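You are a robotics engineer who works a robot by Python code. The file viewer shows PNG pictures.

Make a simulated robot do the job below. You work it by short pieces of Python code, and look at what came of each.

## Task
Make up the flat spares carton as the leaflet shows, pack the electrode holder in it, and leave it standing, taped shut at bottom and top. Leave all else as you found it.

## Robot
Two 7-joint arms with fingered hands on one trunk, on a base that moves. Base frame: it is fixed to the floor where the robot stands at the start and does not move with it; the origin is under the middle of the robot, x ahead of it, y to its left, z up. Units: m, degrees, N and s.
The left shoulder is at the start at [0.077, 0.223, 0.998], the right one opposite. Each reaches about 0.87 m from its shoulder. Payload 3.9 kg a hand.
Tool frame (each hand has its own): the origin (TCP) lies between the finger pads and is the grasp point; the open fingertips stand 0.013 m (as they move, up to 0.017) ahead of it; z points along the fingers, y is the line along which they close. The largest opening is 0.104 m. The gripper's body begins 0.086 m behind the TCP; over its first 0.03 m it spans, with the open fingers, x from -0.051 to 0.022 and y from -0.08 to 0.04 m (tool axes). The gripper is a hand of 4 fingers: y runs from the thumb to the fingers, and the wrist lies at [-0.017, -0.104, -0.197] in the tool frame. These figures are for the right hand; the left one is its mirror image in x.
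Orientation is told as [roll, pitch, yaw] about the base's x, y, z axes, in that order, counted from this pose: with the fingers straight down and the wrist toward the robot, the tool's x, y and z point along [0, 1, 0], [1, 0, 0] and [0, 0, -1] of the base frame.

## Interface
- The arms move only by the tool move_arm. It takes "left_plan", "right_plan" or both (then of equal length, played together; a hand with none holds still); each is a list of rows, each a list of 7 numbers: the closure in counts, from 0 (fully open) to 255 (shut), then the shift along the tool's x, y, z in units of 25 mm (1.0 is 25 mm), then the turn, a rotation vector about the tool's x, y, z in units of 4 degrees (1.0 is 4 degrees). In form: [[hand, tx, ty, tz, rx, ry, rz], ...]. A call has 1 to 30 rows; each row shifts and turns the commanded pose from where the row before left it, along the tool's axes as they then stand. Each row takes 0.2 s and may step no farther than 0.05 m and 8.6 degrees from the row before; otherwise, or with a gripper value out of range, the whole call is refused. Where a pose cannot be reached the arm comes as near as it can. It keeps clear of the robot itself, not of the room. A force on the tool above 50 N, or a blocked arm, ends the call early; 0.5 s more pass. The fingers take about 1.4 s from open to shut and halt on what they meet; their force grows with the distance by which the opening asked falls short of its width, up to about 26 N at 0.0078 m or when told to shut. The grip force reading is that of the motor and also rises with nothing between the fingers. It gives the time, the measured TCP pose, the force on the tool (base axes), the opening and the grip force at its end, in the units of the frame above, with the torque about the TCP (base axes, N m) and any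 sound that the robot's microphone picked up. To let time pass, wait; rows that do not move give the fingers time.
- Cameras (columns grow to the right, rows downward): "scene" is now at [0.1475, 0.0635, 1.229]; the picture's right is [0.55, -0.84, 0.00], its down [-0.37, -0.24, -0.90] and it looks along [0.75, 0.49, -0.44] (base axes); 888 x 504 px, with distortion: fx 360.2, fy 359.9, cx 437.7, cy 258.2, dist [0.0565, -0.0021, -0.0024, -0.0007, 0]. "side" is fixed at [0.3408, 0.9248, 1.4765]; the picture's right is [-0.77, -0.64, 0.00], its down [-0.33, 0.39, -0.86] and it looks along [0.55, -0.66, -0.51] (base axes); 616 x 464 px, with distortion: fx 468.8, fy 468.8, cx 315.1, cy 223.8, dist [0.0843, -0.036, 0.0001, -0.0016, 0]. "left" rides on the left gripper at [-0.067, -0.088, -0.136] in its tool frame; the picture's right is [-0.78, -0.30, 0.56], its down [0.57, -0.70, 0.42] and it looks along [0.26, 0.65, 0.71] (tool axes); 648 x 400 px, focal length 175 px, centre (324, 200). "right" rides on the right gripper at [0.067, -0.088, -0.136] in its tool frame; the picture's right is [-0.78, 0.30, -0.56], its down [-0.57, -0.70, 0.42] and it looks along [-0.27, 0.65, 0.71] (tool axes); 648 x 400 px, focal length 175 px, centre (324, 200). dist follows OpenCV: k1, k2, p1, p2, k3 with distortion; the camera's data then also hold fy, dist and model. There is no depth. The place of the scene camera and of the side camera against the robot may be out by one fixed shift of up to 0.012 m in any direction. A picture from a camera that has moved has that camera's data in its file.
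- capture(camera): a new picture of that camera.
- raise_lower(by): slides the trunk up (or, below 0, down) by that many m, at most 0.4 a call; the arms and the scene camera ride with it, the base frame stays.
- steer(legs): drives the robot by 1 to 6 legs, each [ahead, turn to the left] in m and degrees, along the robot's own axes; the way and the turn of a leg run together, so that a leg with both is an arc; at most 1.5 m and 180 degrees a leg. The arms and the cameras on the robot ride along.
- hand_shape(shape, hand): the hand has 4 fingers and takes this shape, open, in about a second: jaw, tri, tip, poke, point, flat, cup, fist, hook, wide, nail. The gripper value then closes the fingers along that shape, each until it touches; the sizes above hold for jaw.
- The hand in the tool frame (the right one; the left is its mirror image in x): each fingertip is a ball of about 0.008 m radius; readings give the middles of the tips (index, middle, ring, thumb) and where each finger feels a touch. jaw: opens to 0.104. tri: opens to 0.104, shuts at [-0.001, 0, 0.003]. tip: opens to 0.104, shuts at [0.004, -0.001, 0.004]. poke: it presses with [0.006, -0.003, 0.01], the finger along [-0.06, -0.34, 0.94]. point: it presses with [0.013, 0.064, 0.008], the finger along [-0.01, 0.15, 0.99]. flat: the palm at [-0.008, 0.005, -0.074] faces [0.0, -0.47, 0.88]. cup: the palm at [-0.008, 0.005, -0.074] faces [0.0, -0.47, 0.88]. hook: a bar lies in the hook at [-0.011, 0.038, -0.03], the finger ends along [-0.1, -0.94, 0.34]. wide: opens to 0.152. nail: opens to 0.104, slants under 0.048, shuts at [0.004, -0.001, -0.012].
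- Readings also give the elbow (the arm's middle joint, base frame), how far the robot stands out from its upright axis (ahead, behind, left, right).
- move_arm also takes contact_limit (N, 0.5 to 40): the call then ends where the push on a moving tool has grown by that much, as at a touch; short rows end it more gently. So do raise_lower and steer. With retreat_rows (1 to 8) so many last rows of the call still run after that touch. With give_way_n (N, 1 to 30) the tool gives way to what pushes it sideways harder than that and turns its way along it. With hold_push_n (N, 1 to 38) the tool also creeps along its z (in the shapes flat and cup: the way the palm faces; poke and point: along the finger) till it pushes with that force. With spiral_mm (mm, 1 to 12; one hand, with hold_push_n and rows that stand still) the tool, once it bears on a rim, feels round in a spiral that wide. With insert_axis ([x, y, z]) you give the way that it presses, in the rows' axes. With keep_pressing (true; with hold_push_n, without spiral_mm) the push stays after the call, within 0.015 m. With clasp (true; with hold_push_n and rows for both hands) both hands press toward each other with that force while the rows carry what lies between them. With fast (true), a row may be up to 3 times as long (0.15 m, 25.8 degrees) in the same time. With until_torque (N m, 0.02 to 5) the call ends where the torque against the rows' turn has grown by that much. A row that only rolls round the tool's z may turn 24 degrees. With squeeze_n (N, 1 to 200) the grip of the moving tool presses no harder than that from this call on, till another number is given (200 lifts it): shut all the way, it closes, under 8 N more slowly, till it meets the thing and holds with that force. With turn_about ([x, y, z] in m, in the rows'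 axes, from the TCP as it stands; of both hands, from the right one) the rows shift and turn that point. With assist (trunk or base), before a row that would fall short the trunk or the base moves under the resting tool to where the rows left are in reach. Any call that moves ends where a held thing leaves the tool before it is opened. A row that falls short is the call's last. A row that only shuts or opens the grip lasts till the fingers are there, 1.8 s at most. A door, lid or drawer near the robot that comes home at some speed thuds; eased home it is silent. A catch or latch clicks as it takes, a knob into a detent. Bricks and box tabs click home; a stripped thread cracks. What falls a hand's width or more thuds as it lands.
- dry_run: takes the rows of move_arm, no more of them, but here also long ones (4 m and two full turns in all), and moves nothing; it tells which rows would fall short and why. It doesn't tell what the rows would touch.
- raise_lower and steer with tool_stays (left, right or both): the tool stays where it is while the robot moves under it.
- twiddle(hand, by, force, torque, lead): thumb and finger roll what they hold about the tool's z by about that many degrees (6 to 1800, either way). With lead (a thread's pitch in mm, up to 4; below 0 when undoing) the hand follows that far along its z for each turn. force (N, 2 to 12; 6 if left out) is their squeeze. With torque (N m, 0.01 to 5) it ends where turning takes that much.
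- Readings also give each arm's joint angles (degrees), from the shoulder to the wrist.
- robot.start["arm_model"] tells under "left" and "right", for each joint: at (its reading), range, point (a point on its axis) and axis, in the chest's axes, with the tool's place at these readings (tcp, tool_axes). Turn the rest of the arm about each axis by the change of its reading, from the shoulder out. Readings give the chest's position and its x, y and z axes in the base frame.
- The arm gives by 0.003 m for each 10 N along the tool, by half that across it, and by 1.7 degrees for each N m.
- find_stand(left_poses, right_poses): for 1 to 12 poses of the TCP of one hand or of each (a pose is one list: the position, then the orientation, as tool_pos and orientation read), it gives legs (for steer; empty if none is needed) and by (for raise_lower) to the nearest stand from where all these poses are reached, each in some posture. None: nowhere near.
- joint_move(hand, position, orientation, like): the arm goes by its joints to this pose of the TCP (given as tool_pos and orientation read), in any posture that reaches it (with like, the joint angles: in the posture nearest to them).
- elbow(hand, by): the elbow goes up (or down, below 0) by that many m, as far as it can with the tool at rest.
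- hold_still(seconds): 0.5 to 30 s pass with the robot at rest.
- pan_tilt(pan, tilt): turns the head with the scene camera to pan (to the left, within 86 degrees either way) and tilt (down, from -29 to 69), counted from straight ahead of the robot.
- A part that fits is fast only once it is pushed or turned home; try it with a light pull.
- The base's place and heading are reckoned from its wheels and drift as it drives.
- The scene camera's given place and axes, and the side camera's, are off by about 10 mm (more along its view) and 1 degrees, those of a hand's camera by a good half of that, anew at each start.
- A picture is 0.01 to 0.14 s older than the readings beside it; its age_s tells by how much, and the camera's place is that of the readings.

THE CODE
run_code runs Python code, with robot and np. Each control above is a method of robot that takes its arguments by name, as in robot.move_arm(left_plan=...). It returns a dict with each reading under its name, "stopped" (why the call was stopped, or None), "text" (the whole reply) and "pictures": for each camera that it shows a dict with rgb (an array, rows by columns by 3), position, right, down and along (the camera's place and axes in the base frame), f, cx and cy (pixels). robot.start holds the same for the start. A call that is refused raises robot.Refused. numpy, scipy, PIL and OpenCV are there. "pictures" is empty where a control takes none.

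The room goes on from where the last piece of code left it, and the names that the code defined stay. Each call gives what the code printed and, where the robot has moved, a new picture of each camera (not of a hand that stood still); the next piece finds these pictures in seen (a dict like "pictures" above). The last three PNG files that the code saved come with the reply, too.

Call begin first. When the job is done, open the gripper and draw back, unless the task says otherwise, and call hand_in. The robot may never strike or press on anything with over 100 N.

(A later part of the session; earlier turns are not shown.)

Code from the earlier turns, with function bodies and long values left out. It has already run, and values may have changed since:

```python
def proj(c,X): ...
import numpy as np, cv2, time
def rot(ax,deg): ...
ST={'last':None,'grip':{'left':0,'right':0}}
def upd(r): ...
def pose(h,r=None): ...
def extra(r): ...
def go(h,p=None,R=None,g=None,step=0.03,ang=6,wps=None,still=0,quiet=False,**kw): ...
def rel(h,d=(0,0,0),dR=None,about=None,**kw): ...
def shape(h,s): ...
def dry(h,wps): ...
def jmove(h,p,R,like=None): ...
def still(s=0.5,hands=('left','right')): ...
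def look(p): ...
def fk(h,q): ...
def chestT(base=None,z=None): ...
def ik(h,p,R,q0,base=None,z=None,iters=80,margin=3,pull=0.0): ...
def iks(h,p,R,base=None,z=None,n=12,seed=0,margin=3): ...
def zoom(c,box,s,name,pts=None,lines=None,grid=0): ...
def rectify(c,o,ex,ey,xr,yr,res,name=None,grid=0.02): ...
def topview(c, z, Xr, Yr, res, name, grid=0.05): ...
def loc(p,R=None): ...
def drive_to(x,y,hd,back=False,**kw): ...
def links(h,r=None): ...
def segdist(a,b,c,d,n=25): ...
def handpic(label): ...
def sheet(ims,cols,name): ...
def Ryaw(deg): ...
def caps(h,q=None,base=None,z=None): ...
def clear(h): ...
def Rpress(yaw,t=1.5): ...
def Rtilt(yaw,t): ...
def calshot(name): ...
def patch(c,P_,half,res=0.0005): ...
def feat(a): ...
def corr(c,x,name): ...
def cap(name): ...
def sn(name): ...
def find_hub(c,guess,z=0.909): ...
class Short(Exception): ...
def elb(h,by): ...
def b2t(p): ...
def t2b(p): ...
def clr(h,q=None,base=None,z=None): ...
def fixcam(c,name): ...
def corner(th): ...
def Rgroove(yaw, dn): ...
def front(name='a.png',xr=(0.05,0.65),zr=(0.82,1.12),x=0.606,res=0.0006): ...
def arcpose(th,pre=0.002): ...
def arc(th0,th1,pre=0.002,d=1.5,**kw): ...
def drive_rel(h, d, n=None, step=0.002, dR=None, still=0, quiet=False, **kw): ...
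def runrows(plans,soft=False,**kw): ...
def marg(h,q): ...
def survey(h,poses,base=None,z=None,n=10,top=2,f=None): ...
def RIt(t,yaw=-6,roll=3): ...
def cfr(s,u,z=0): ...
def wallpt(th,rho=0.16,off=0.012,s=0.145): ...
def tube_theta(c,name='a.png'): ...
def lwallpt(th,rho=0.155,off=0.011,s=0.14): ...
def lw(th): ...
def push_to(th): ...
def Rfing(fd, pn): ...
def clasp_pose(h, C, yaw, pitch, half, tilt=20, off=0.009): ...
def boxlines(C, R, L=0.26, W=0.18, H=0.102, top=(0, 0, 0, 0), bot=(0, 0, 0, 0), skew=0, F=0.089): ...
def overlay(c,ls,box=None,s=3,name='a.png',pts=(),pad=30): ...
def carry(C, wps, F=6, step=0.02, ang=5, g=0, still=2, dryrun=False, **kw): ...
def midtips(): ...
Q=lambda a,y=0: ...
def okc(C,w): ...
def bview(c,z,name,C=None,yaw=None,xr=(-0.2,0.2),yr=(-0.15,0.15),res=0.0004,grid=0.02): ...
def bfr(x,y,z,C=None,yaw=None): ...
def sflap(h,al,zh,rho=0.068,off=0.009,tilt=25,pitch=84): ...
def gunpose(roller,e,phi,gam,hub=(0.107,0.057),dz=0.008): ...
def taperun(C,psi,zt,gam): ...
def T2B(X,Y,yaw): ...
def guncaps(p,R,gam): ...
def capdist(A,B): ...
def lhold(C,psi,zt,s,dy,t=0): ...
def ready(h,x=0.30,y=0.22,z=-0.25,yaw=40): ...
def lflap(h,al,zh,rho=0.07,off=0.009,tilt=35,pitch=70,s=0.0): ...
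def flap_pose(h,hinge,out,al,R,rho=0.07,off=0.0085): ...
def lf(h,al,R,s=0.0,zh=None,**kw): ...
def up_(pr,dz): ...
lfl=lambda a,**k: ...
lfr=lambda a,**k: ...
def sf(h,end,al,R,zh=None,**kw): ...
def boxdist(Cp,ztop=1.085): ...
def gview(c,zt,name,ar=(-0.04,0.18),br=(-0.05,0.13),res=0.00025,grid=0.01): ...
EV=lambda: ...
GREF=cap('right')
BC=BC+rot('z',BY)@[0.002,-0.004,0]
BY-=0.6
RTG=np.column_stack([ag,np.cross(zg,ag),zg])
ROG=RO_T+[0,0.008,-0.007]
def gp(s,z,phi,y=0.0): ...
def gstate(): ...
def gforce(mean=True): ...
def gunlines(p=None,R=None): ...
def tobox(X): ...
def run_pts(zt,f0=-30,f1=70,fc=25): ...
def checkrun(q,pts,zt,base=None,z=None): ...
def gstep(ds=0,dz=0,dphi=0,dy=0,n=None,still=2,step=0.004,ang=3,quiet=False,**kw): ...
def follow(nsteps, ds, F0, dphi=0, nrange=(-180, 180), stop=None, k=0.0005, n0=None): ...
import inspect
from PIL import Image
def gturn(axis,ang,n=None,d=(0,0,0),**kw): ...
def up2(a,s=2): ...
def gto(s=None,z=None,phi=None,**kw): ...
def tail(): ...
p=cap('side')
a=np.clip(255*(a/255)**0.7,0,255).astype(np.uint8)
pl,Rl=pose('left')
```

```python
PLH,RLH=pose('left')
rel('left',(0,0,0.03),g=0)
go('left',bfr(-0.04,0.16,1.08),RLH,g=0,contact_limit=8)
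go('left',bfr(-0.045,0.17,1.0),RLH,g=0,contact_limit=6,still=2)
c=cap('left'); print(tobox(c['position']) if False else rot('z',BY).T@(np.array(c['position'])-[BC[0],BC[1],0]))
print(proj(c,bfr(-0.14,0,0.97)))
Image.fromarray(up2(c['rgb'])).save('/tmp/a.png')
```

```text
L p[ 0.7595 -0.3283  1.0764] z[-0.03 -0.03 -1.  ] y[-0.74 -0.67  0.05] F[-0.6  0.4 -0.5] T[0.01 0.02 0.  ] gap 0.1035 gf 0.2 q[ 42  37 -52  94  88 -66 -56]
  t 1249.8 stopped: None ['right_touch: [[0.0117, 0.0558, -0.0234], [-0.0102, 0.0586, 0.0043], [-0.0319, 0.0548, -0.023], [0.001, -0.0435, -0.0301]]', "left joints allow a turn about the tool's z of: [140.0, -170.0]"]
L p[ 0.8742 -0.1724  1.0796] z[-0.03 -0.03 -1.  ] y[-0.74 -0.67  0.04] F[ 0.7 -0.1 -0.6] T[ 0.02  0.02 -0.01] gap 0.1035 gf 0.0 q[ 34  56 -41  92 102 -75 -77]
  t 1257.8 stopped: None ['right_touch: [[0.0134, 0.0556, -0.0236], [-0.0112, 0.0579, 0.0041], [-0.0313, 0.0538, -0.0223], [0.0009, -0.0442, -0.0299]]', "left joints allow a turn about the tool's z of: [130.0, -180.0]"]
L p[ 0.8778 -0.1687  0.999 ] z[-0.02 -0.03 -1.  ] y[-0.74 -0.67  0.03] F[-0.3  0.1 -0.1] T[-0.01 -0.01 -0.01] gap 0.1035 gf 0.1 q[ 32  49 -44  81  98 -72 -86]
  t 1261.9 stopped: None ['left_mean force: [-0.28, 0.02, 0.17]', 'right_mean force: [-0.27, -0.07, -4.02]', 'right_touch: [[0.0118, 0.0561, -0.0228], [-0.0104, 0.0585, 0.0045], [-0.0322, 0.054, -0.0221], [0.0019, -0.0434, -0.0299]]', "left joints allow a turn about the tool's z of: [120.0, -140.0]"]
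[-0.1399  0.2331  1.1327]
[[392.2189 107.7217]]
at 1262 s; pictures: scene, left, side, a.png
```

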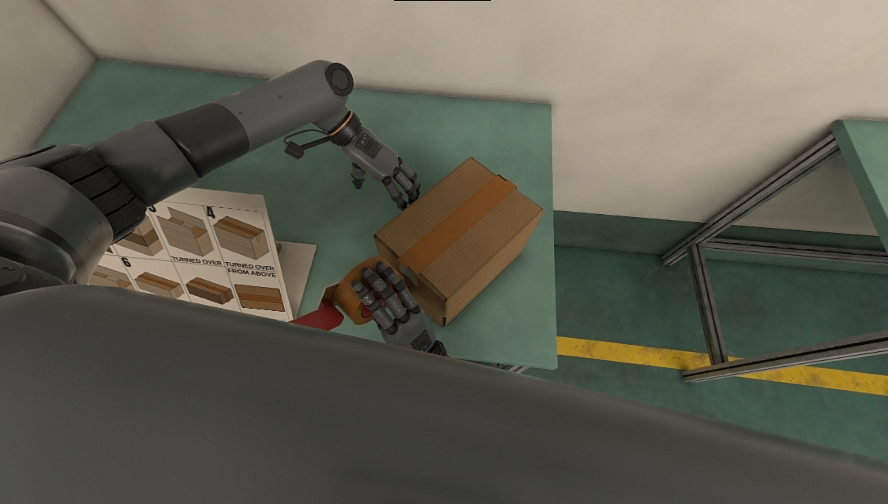

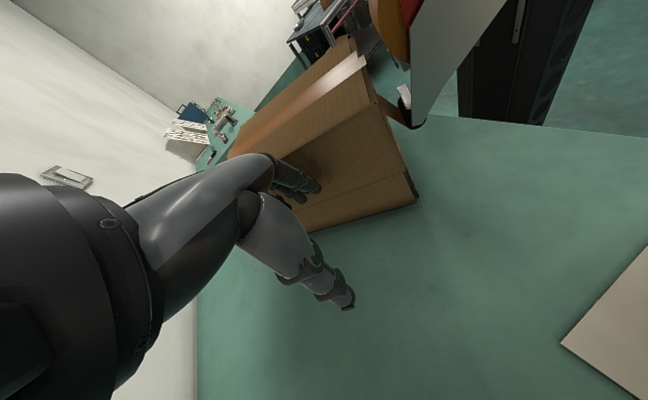

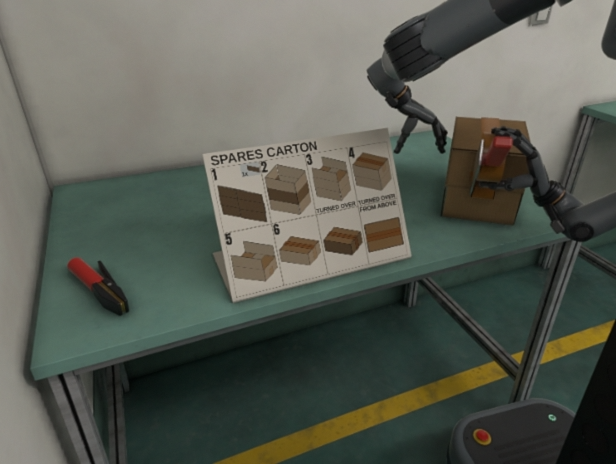

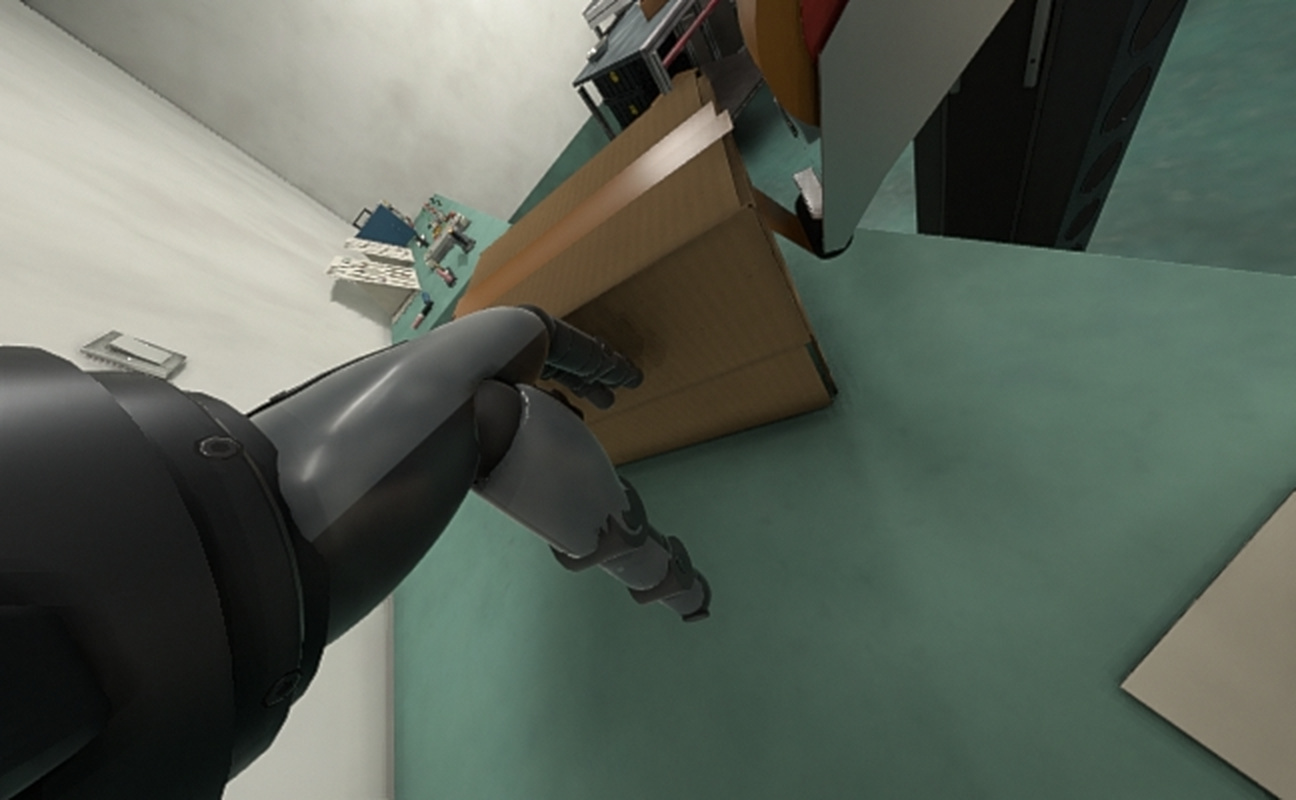

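```python
cr_=cap('right'); Rb_=rot('z',BY); O_=np.array([BC[0],BC[1],0])
def ray(c,u,v):
    d=np.array(c['along'])+np.array(c['right'])*(u-c['cx'])/c['f']+np.array(c['down'])*(v-c['cy'])/c['f']; return np.array(c['position']),d/np.linalg.norm(d)
def onplane(c,u,v,axis,val):
    o,d=ray(c,u,v); o=Rb_.T@(o-O_); d=Rb_.T@d; t=(val-o[axis])/d[axis]; return (o+t*d).round(4)
print(onplane(cr_,398.3,356.7,0,-0.132),onplane(cr_,417.5,372.2,0,-0.132),onplane(cr_,280+775/6,250+240/6,0,-0.132))
c=cap('left'); 
ex=Rb_[:,0]; rectify(c,bfr(0,0.025,0),ex,np.array([0,0,1.]),(-0.26,-0.10),(0.91,1.09),0.0002,'/tmp/a.png',grid=0.01)
print(gstate()); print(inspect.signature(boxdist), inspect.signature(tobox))
```

```text
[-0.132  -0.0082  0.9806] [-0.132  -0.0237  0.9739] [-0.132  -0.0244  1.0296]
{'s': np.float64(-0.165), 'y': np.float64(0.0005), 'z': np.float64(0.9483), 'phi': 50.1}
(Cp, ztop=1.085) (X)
at 1262 s; pictures: a.png
```

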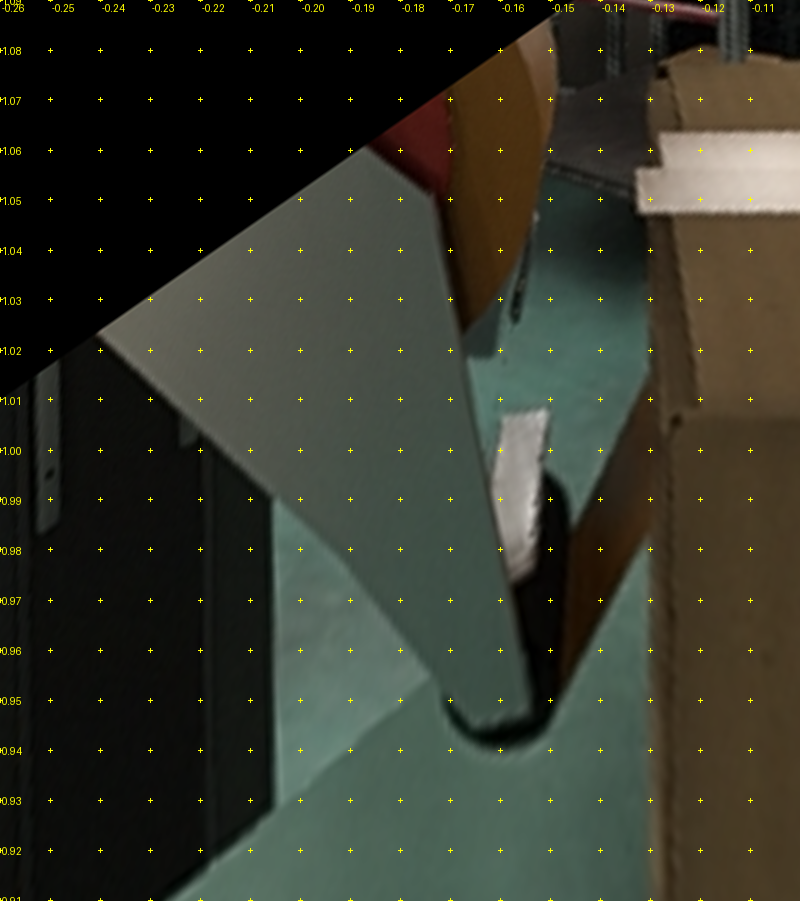

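```python
th=np.linspace(0,2*np.pi,48,endpoint=False)
GP=[]
for zz in (-0.027,0,0.027):
    GP+=[(0.107+0.0535*np.cos(t),0.057+0.0535*np.sin(t),zz) for t in th]+[(0.0115*np.cos(t),0.0115*np.sin(t),zz) for t in th[::3]]
    GP+=[(0.009+0.048*t,-0.009+0.087*t,zz) for t in np.linspace(0.2,1,15)]+[(0.012,0.025,zz)]
GP+=[(a,b,0.031) for a,b in ((0,0.006),(-0.006,0),(0.04,0.042),(0.06,0.06),(0.16,0.06),(0.16,0.005),(0.3,0.04),(0.3,0.01))]
GP=np.array(GP)
def Rgun(phi,yaw=0,chi=0):
    f=np.radians(phi); Rw=np.array([[-np.sin(f),np.cos(f),0],[0,0,1],[np.cos(f),np.sin(f),0]])
    return rot('z',yaw)@rot('x',chi)@Rw
def sdbox(P,ztop):
    d=np.maximum(np.abs(P-[0,0,(ztop+0.5)/2])-[0.132,0.092,(ztop-0.5)/2],-1); return np.linalg.norm(np.maximum(d,0),axis=1)+np.minimum(d.max(1),0)
def cutgeom(ro,Rw,anc):
    v=Rw.T@(anc-ro); r2=np.hypot(v[0],v[1]); L2=np.sqrt(max(r2**2-0.0115**2,1e-9))
    psi=np.degrees(np.arctan2(v[0],v[1])+np.arcsin(min(1,0.0115/r2)))
    return psi,L2,v[2],np.hypot(L2,v[2])
ANC=np.array([-0.132,0.016,0.981])
print(cutgeom(np.array([-0.165,0,0.948]),Rgun(50),ANC), cutgeom(np.array([-0.1469,0,0.9478]),Rgun(45.6),ANC))
rng=np.random.default_rng(0)
from scipy.optimize import minimize
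for yaw in (0,-20,-30,-40,-50,-60,-70):
  for Lmax in (0.045,0.06):
    best=None
    def cost(x):
        Rw=Rgun(x[0]*100,yaw,x[1]*100); ro=ANC+x[2:5]*0.1
        psi,L2,lat,L3=cutgeom(ro,Rw,ANC); cl=sdbox(ro+GP@Rw.T,1.043).min()
        return -psi+2e4*(max(0,0.002-cl)+max(0,0.030-L2)+max(0,L3-Lmax)+max(0,abs(lat)*0.025/L2-0.022))+5*max(0,abs(x[1]*100)-25)
    for k in range(6):
        x0=np.array([rng.uniform(0.2,0.5),rng.uniform(-.2,.2),-0.25,rng.uniform(-.2,.2),-0.3]); r_=minimize(cost,x0,method='Nelder-Mead',options=dict(maxiter=1500,xatol=1e-3,fatol=0.02))
        if best is None or r_.fun<best.fun: best=r_
    x=best.x; print(yaw,Lmax,'phi %.0f chi %.0f'%(x[0]*100,x[1]*100),(ANC+x[2:5]*0.1).round(3),np.round(cutgeom(ANC+x[2:5]*0.1,Rgun(x[0]*100,yaw,x[1]*100),ANC),3))
```

```text
(np.float64(9.265530345170891), np.float64(0.04522996794162032), np.float64(0.016), np.float64(0.04797655677515845)) (np.float64(38.652012536599365), np.float64(0.03452535300326415), np.float64(0.016), np.float64(0.0380525951808809))
0 0.045 phi 47 chi 5 [-0.146  0.029  0.946] [39.807  0.037 -0.01   0.038]
0 0.06 phi 46 chi -2 [-0.146  0.018  0.951] [40.132  0.031 -0.003  0.031]
-20 0.045 phi 42 chi 13 [-0.154  0.005  0.949] [38.039  0.03   0.025  0.039]
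-20 0.06 phi 50 chi -11 [-0.154 -0.006  0.956] [37.084  0.03   0.023  0.038]
-30 0.045 phi 40 chi 11 [-0.158  0.004  0.945] [39.973  0.034  0.03   0.045]
-30 0.06 phi 43 chi 8 [-0.157 -0.006  0.933] [47.104  0.043  0.038  0.057]
-40 0.045 phi 52 chi -5 [-0.16  -0.002  0.949] [40.604  0.034  0.029  0.045]
-40 0.06 phi 41 chi 8 [-0.16   0.004  0.941] [45.411  0.037  0.033  0.049]
-50 0.045 phi 57 chi -8 [-0.162 -0.002  0.951] [42.7    0.034  0.03   0.045]
-50 0.06 phi 29 chi 17 [-0.162  0.013  0.928] [53.968  0.046  0.039  0.06 ]
-60 0.045 phi 35 chi 7 [-0.163  0.019  0.947] [43.371  0.034  0.03   0.045]
-60 0.06 phi 48 chi -1 [-0.164 -0.01   0.935] [63.93   0.045  0.04   0.06 ]
-70 0.045 phi 41 chi 0 [-0.165  0.022  0.95 ] [38.243  0.033  0.029  0.045]
-70 0.06 phi 37 chi 3 [-0.165 -0.002  0.933] [73.831  0.045  0.039  0.06 ]
at 1262 s; pictures: none, as the robot has not moved
```

```python
def gpose(ro,phi,yaw=0,chi=0):
    R=rot('z',BY)@Rgun(phi,yaw,chi)@RTG.T; return bfr(*ro)-R@ROG,R
print(robot.start['arm_model']['right'].keys() if isinstance(robot.start['arm_model']['right'],dict) else robot.start['arm_model']['right'])
q=np.array(ST['last']['right_joint angles'])
for yaw in (0,-10,-20,-30,-40,-50,-60,-70):
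    p_,R_=gpose([-0.165,-0.002,0.94],45,yaw)
    q,e,_=ik('right',p_,R_,q); print(yaw,q.round(0),round(float(e),4),clr('right',q))
    S=iks('right',p_,R_,n=12); print('   ',[np.round(s_[0] if isinstance(s_,tuple) else s_,0).tolist() for s_ in S][:3])
```

```text
dict_keys(['at', 'range', 'point', 'axis', 'slides', 'tcp', 'tool_axes'])
0 [-12.  -1. -61.  56.   1.  78.  -1.] 0.0 ('palm', 0.254, 0.695, 'wrist', 0.066)
    [30.0, 22.0, 8.0]
-10 [-15.  -6. -59.  53.   3.  81.  -9.] 0.0001 ('cam', 0.241, 0.702, 'hand', 0.078)
    [23.0, 17.0, 3.0]
-20 [-16. -12. -58.  47.   5.  85. -17.] 0.0001 ('cam', 0.214, 0.707, 'hand', 0.086)
    [11.0, 11.0, 8.0]
-30 [-15. -20. -56.  38.   8.  92. -25.] 0.0002 ('cam', 0.187, 0.709, 'hand', 0.09)
    [11.0, 11.0, 3.0]
-40 [  3. -20. -91.  33.  57. 106. -42.] 0.0003 ('cam', 0.159, 0.709, 'hand', 0.09)
    [3.0, 3.0, 3.0]
-50 [   9.  -20. -100.   38.   73.  112.  -53.] 0.0164 ('cam', 0.146, 0.707, 'hand', 0.101)
    []
-60 [  6. -20. -93.  41.  69. 112. -59.] 0.035 ('cam', 0.136, 0.702, 'hand', 0.111)
    []
-70 [  4. -20. -88.  44.  65. 112. -65.] 0.0551 ('cam', 0.129, 0.695, 'hand', 0.118)
    []
at 1262 s; pictures: none, as the robot has not moved
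```

```python
tgt=bfr(-0.035,0.06,1.056)
q,e,_=ik('left',tgt,RLH,np.array(ST['last']['left_joint angles'])); print(q.round(0),e)
for ph in (30,35,40): print(capdist(caps('left',q),guncaps(*gpose([-0.147,0,0.99],ph),55)))
go('left',bfr(-0.045,0.17,1.08),RLH,g=0,quiet=True)
go('left',bfr(-0.035,0.06,1.075),RLH,g=0,contact_limit=6,quiet=True)
go('left',bfr(-0.035,0.06,1.045),RLH,g=0,contact_limit=4,step=0.004)
r=upd(robot.move_arm(left_plan=[[0,0,0,0,0,0,0]]*8,hold_push_n=13,keep_pressing=True))
print(r['left_tool_pos'],r['left_mean force'],r.get('left_touch'))
```

```text
[ 30.  53. -47. 106.  91. -66. -63.] 6.79083703016042e-05
(0.051, 'palm', 'roll')
(0.057, 'cam', 'roll')
(0.061, 'cam', 'roll')
L p[ 0.7783 -0.2185  1.0549] z[-0.02 -0.03 -1.  ] y[-0.74 -0.67  0.03] F[0.7 0.  1. ] T[-0.02  0.01  0.02] gap 0.1035 gf 0.1 q[ 30  52 -48 105  92 -66 -64]
  t 1270.1 stopped: stopped in row 8 (left hand): the force on the tool changed by as much as was asked; the commanded pose now lies on the row's line, as far along as the tool got ['left_touch: [-, [0.0109, 0.0644, 0.012], -, -]', 'right_touch: [[0.0118, 0.0555, -0.0235], [-0.0113, 0.0581, 0.004], [-0.0321, 0.0551, -0.0218], [0.0011, -0.0441, -0.029]]', "left joints allow a turn about the tool's z of: [150.0, -180.0]", "stopped in row 8 (left hand): the force on the tool changed by as much as was asked; the commanded pose now lies on the row's line, as far along as the tool got"]
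[0.7768, -0.2204, 1.0522] [0.58, 1.94, 11.22] [None, [0.0092, 0.0623, 0.0119], None, None]
at 1272 s; pictures: scene, left, side
```

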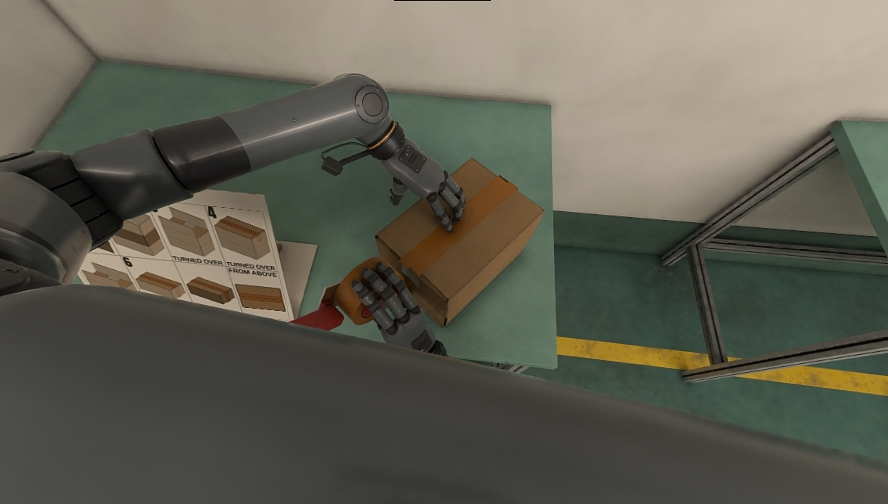

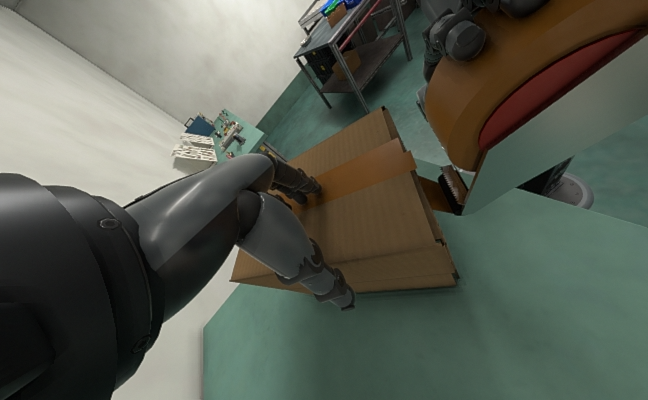

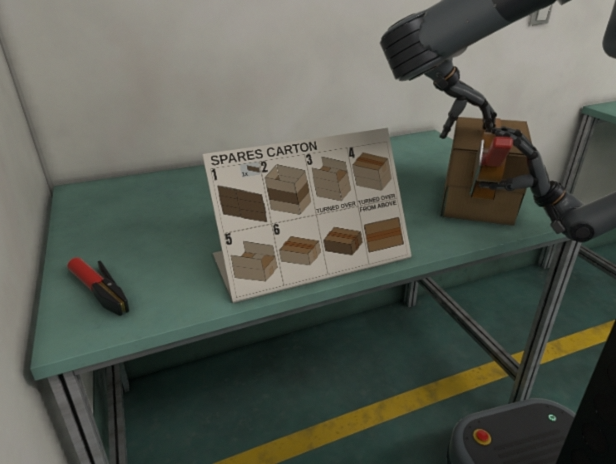

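```python
def lz(name,box=(360,110,520,250),s=7,gam=0.75):
    c=cap('left'); a=c['rgb'][box[1]:box[3],box[0]:box[2]].astype(float); a=np.clip(255*(a/255)**gam,0,255).astype(np.uint8)
    Image.fromarray(a).resize(((box[2]-box[0])*s,(box[3]-box[1])*s),Image.LANCZOS).save(name); return c
gto(s=-0.156,z=0.972,phi=45); lz('/tmp/a.png')
gto(s=-0.152,z=0.989,phi=34); lz('/tmp/b.png')
```

```text
t 1274.5 s -0.1547 y 0.0003 z 0.9722 phi 45.1 F [0.2 0.2 0.2] T -0.03 L [-1.5  1.  13.1] [] 
t 1276.6 s -0.1529 y 0.0016 z 0.9899 phi 33.7 F [ 0.2 -0.   0.6] T -0.03 L [-1.4  0.8 13.2] []
at 1277 s; pictures: scene, right, side, a.png, b.png
```

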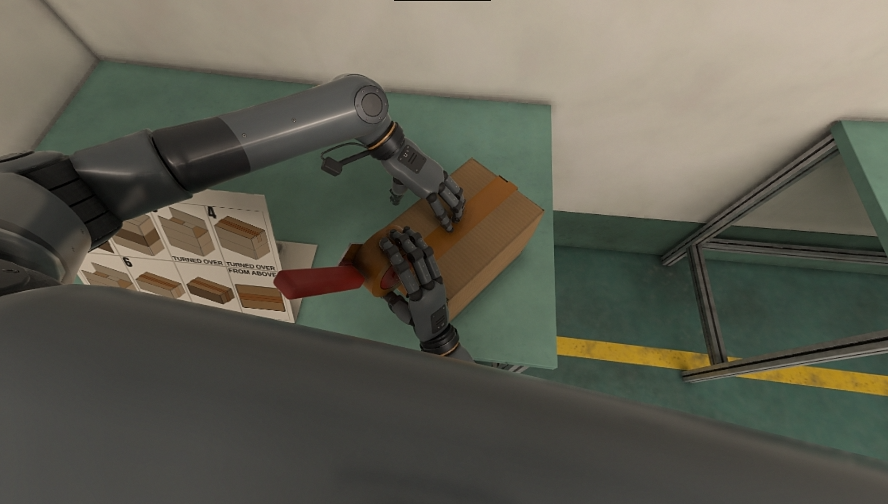

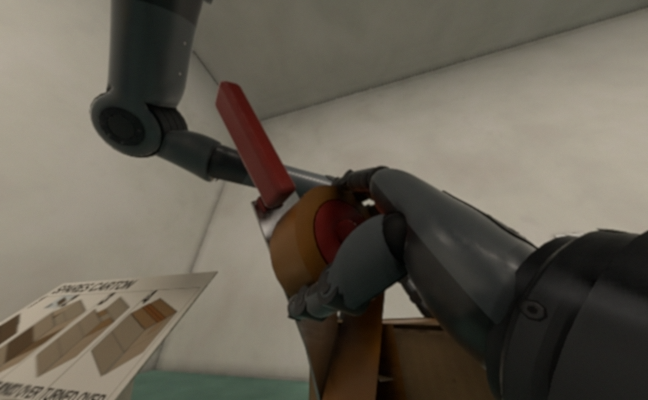

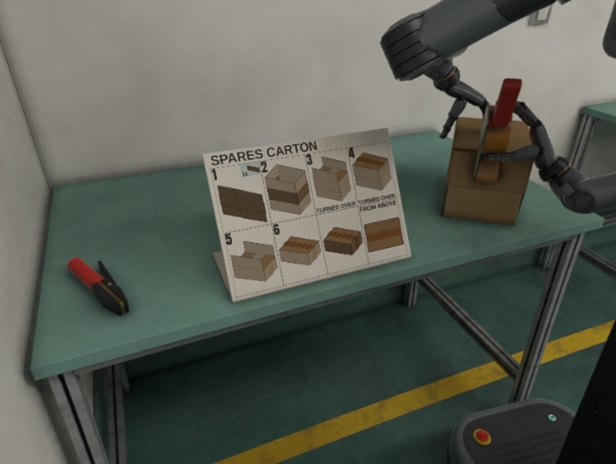

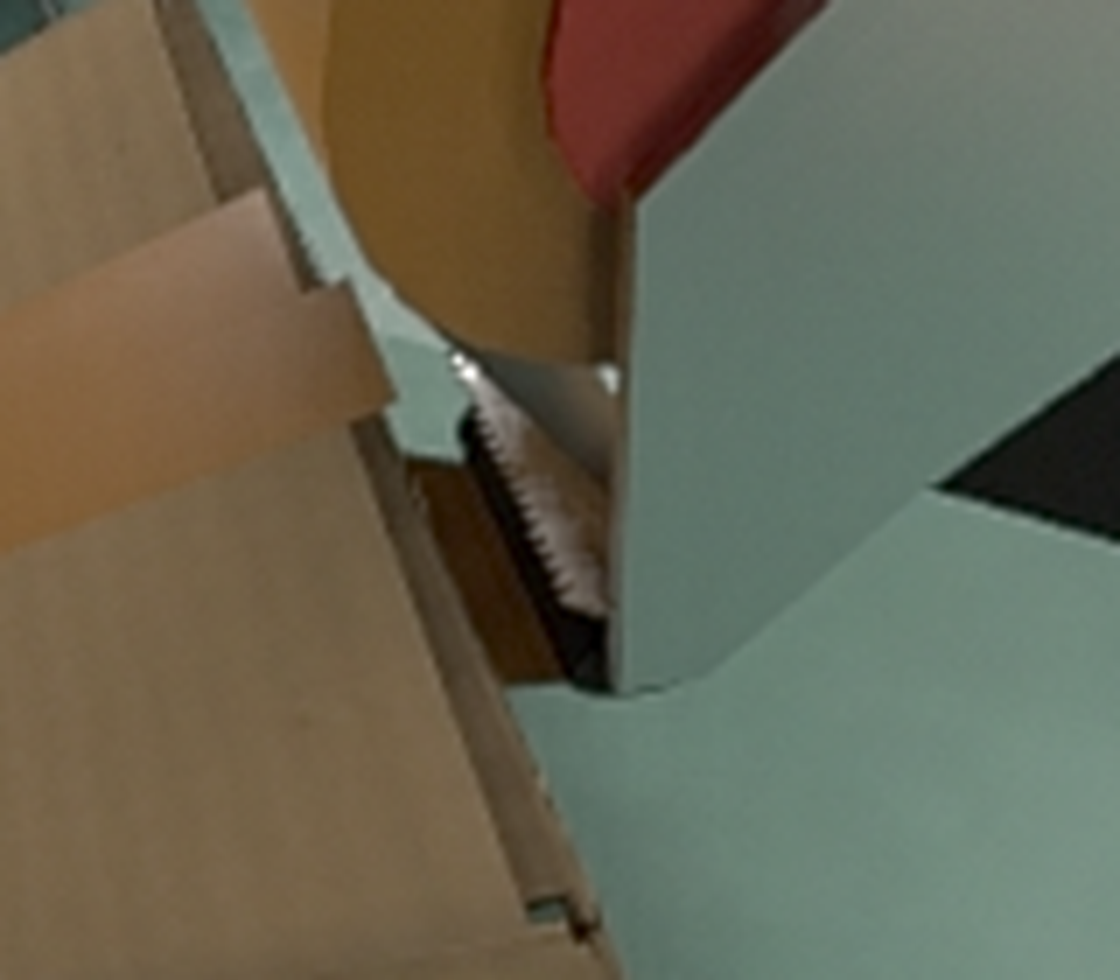

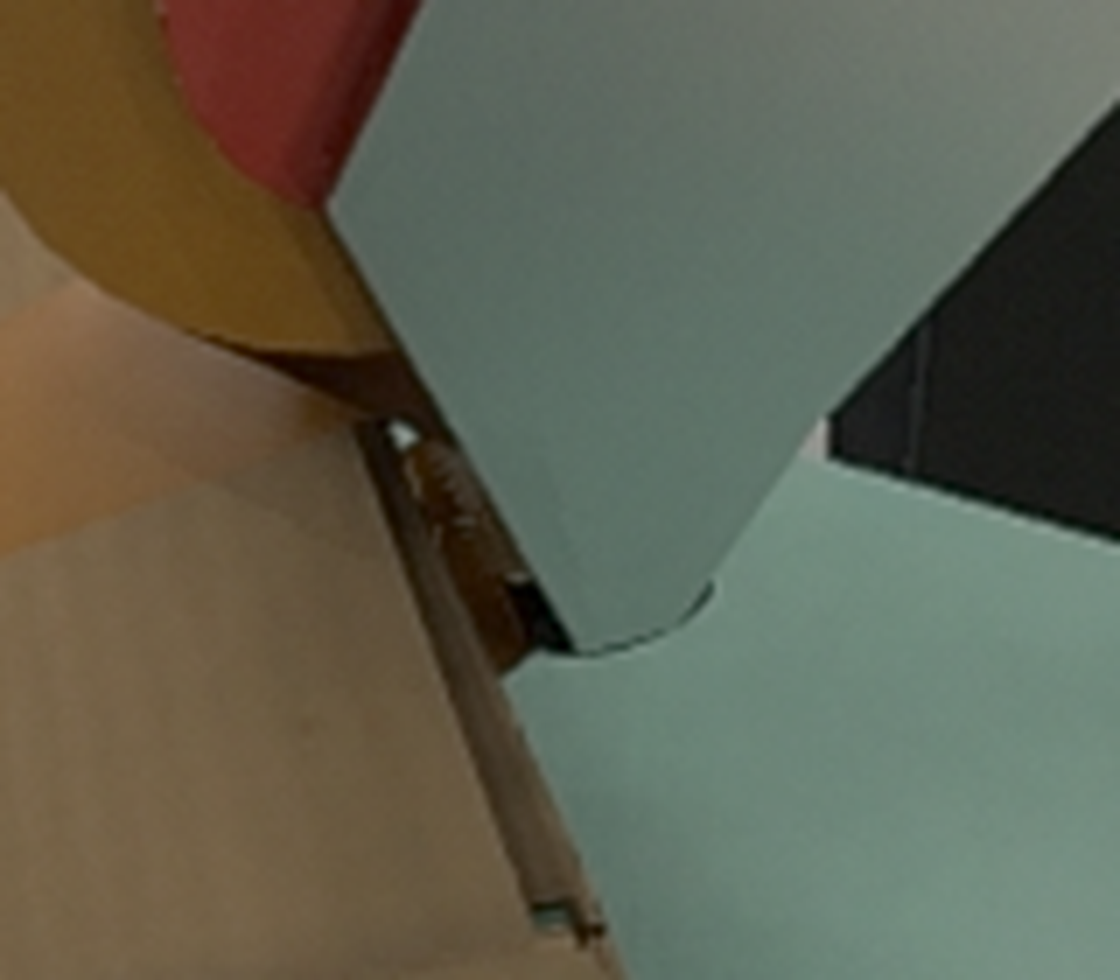

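```python
for i in range(9):
    r=gstep(ds=0.002)
    if np.linalg.norm(gforce())>6.5 or 'heard' in r['text']: break
lz('/tmp/a.png')
```

```text
t 1277.7 s -0.1500 y 0.0001 z 0.9896 phi 33.7 F [-0.2 -0.4  0.1] T -0.02 L [-1.3  0.6 13.5] [] 
t 1278.8 s -0.1482 y 0.0007 z 0.9892 phi 33.6 F [-1.1  0.1  0.1] T 0.06 L [-1.   0.1 12.9] [] 
t 1279.9 s -0.1468 y -0.0009 z 0.9886 phi 33.5 F [-2.5 -0.7  0.7] T 0.18 L [-0.6  0.5 12.6] ['heard: snap']
at 1280 s; pictures: scene, right, side, a.png
```

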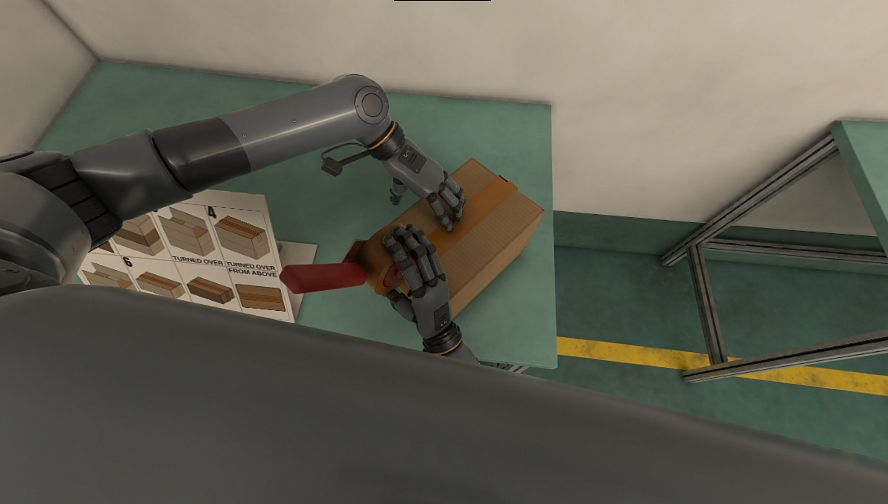

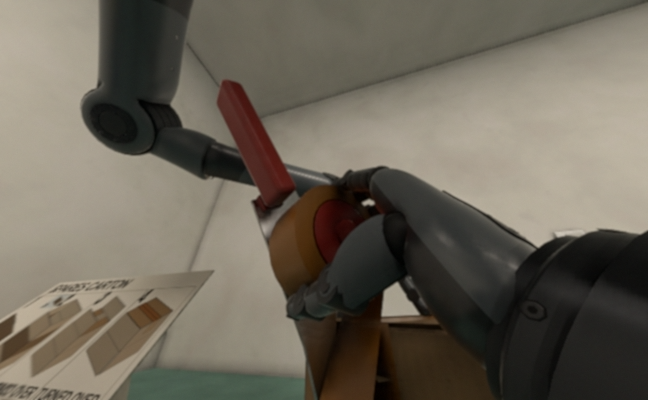

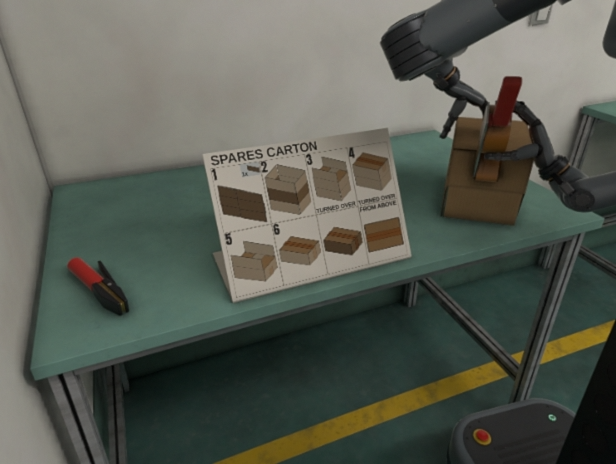

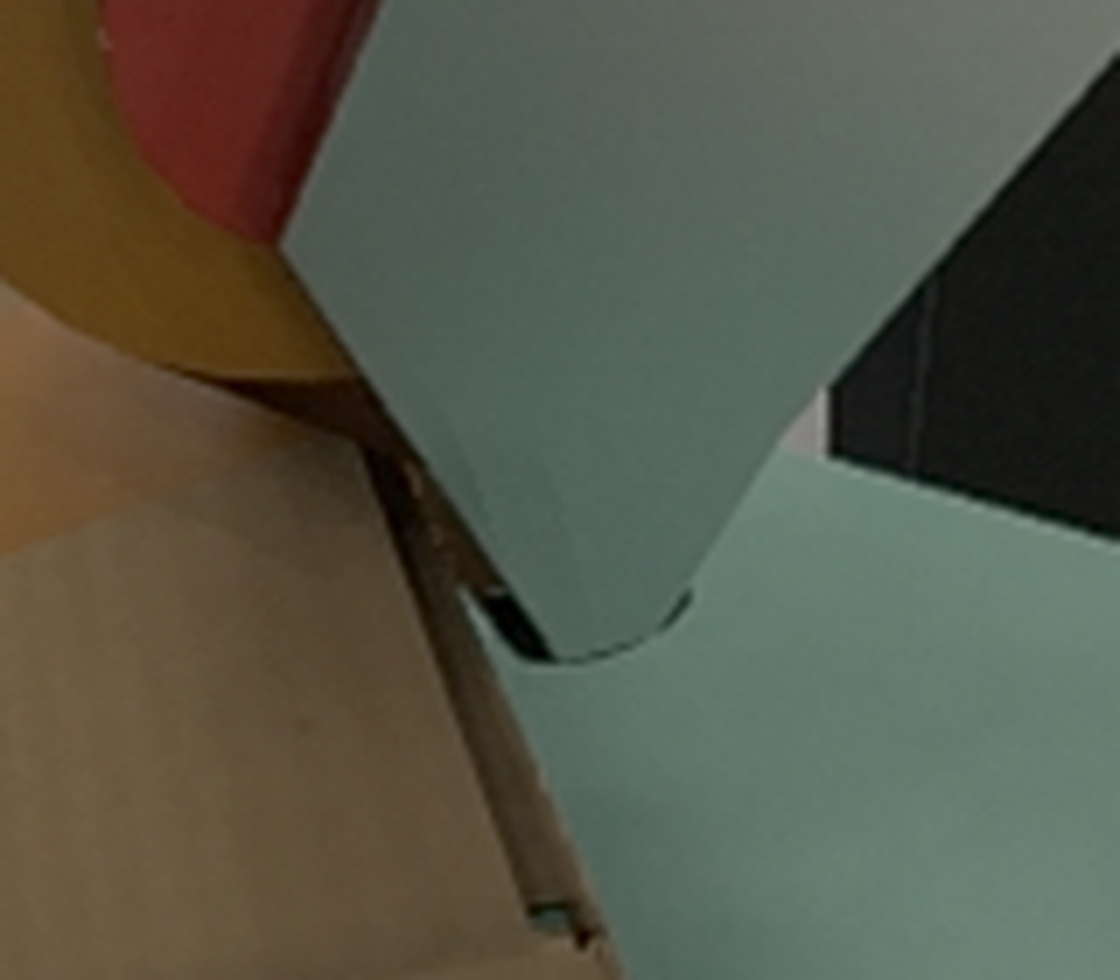

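```python
gto(s=-0.165); gto(s=-0.20,z=1.0,phi=48,step=0.008)
p=cap('right'); a=p['rgb'][250:400,300:520].astype(float); a=np.clip(255*(a/255)**0.6,0,255).astype(np.uint8)
Image.fromarray(a).resize((1320,900),Image.LANCZOS).save('/tmp/r_z.png')
rectify(p,bfr(-0.132,0,0),-Rb_[:,1],np.array([0,0,1.]),(-0.11,0.11),(0.90,1.07),0.0002,'/tmp/a.png',grid=0.01)
```

```text
t 1281.8 s -0.1642 y 0.0017 z 0.9895 phi 33.8 F [-0.1 -0.   0.2] T -0.01 L [-0.9  0.9 13.8] [] 
t 1283.7 s -0.1992 y -0.0005 z 0.9996 phi 48.0 F [-0.1  0.1  0.4] T -0.01 L [-1.5  1.5 13.1] []
at 1284 s; pictures: scene, right, side, r_z.png, a.png
```

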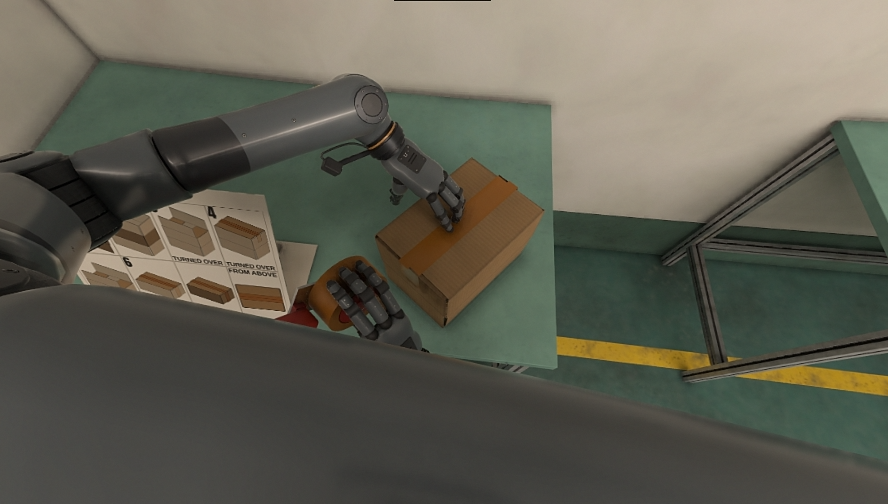

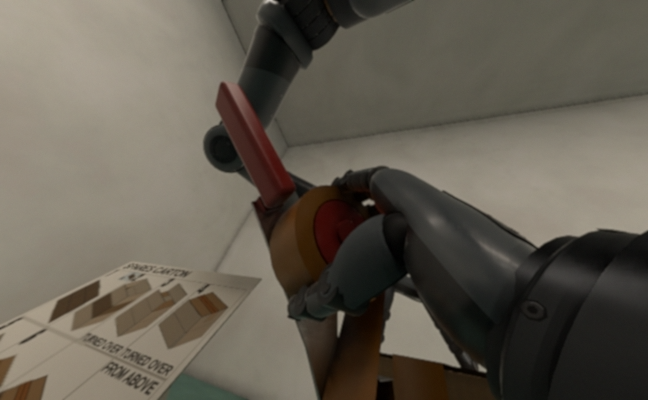

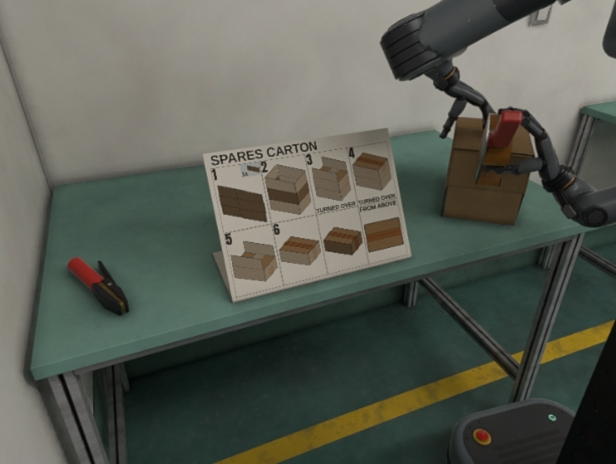

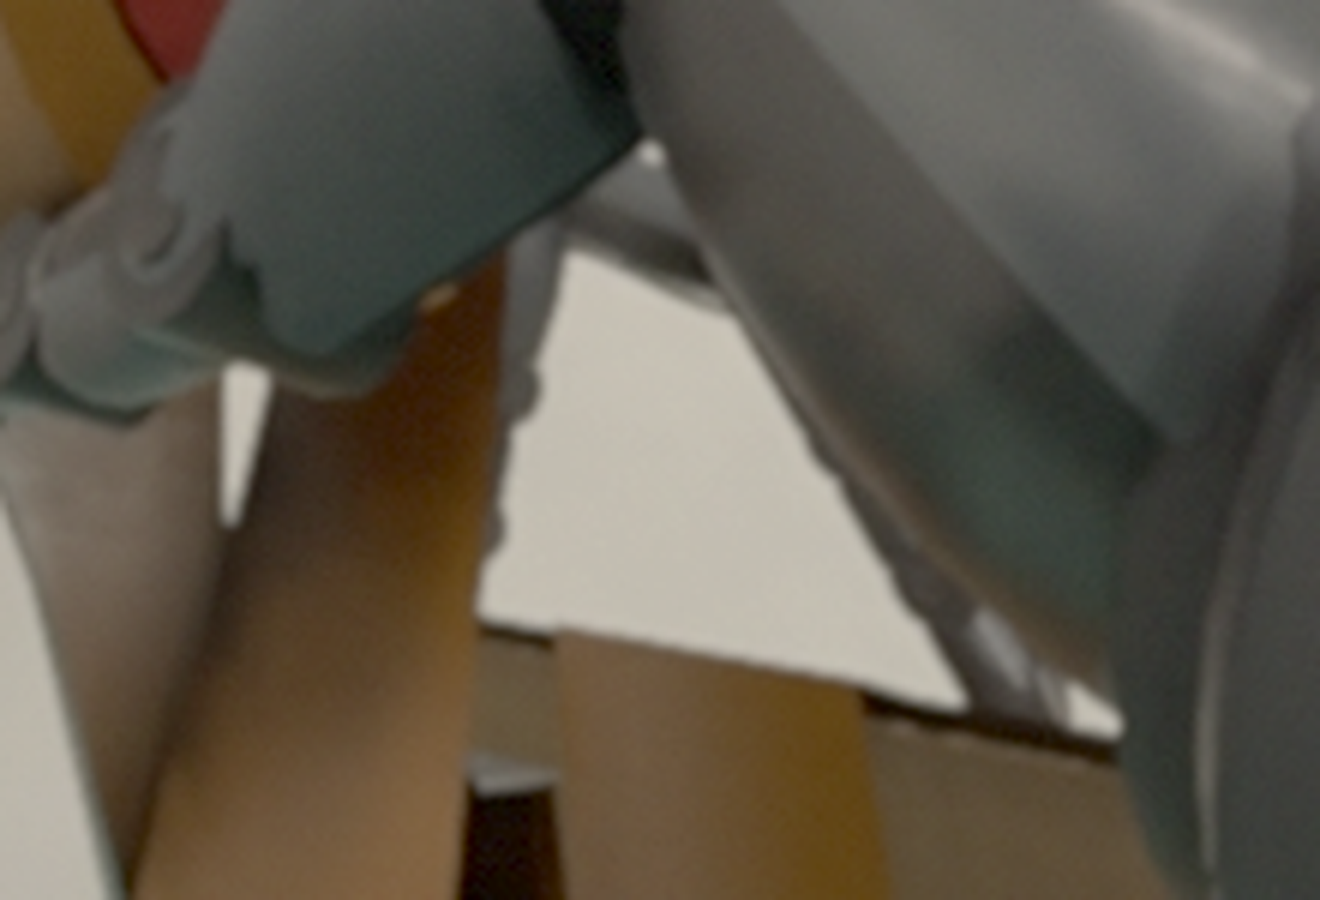

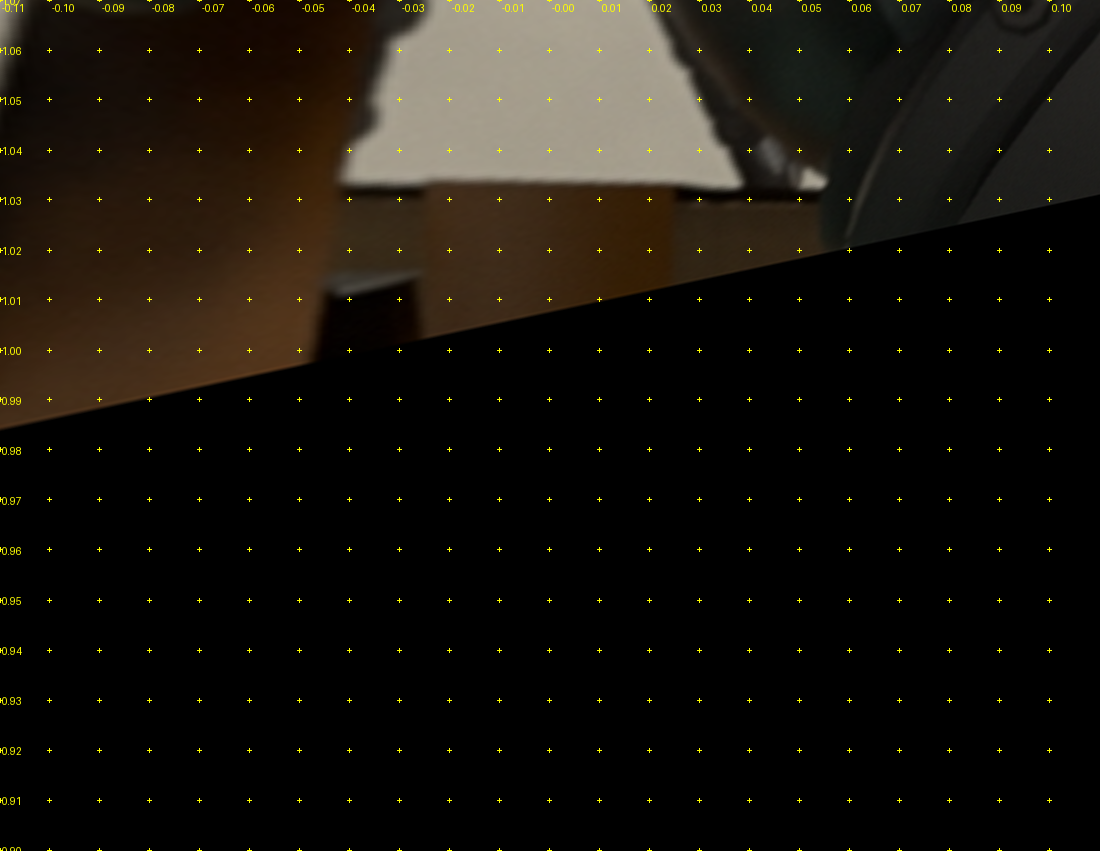

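```python
rel('left',(0,0,0.04),g=0,quiet=True)
go('left',bfr(0.16,0.10,1.10),RLH,g=0,quiet=True,contact_limit=8)
gstep(ds=-0.01,dz=-0.04,step=0.01)
p=cap('right'); rectify(p,bfr(-0.132,0,0),-Rb_[:,1],np.array([0,0,1.]),(-0.11,0.11),(0.90,1.07),0.0002,'/tmp/a.png',grid=0.01)
gstep(dy=-0.06,dz=0.14,dphi=5,step=0.015)
p=cap('side'); a=p['rgb'][100:230,430:560].astype(float); a=np.clip(255*(a/255)**0.7,0,255).astype(np.uint8)
Image.fromarray(a).resize((910,910),Image.LANCZOS).save('/tmp/side_z.png')
```

```text
t 1296.1 s -0.2096 y -0.0001 z 0.9593 phi 47.9 F [ 0.1  0.1 -0.1] T -0.04 L [-0.2 -0.   0. ] [] 
t 1299.2 s -0.2128 y -0.0614 z 1.0994 phi 52.9 F [-0.2  0.1  0.6] T -0.03 L [ 0.2 -0.   0.1] []
at 1299 s; pictures: scene, right, left, side, a.png, side_z.png
```

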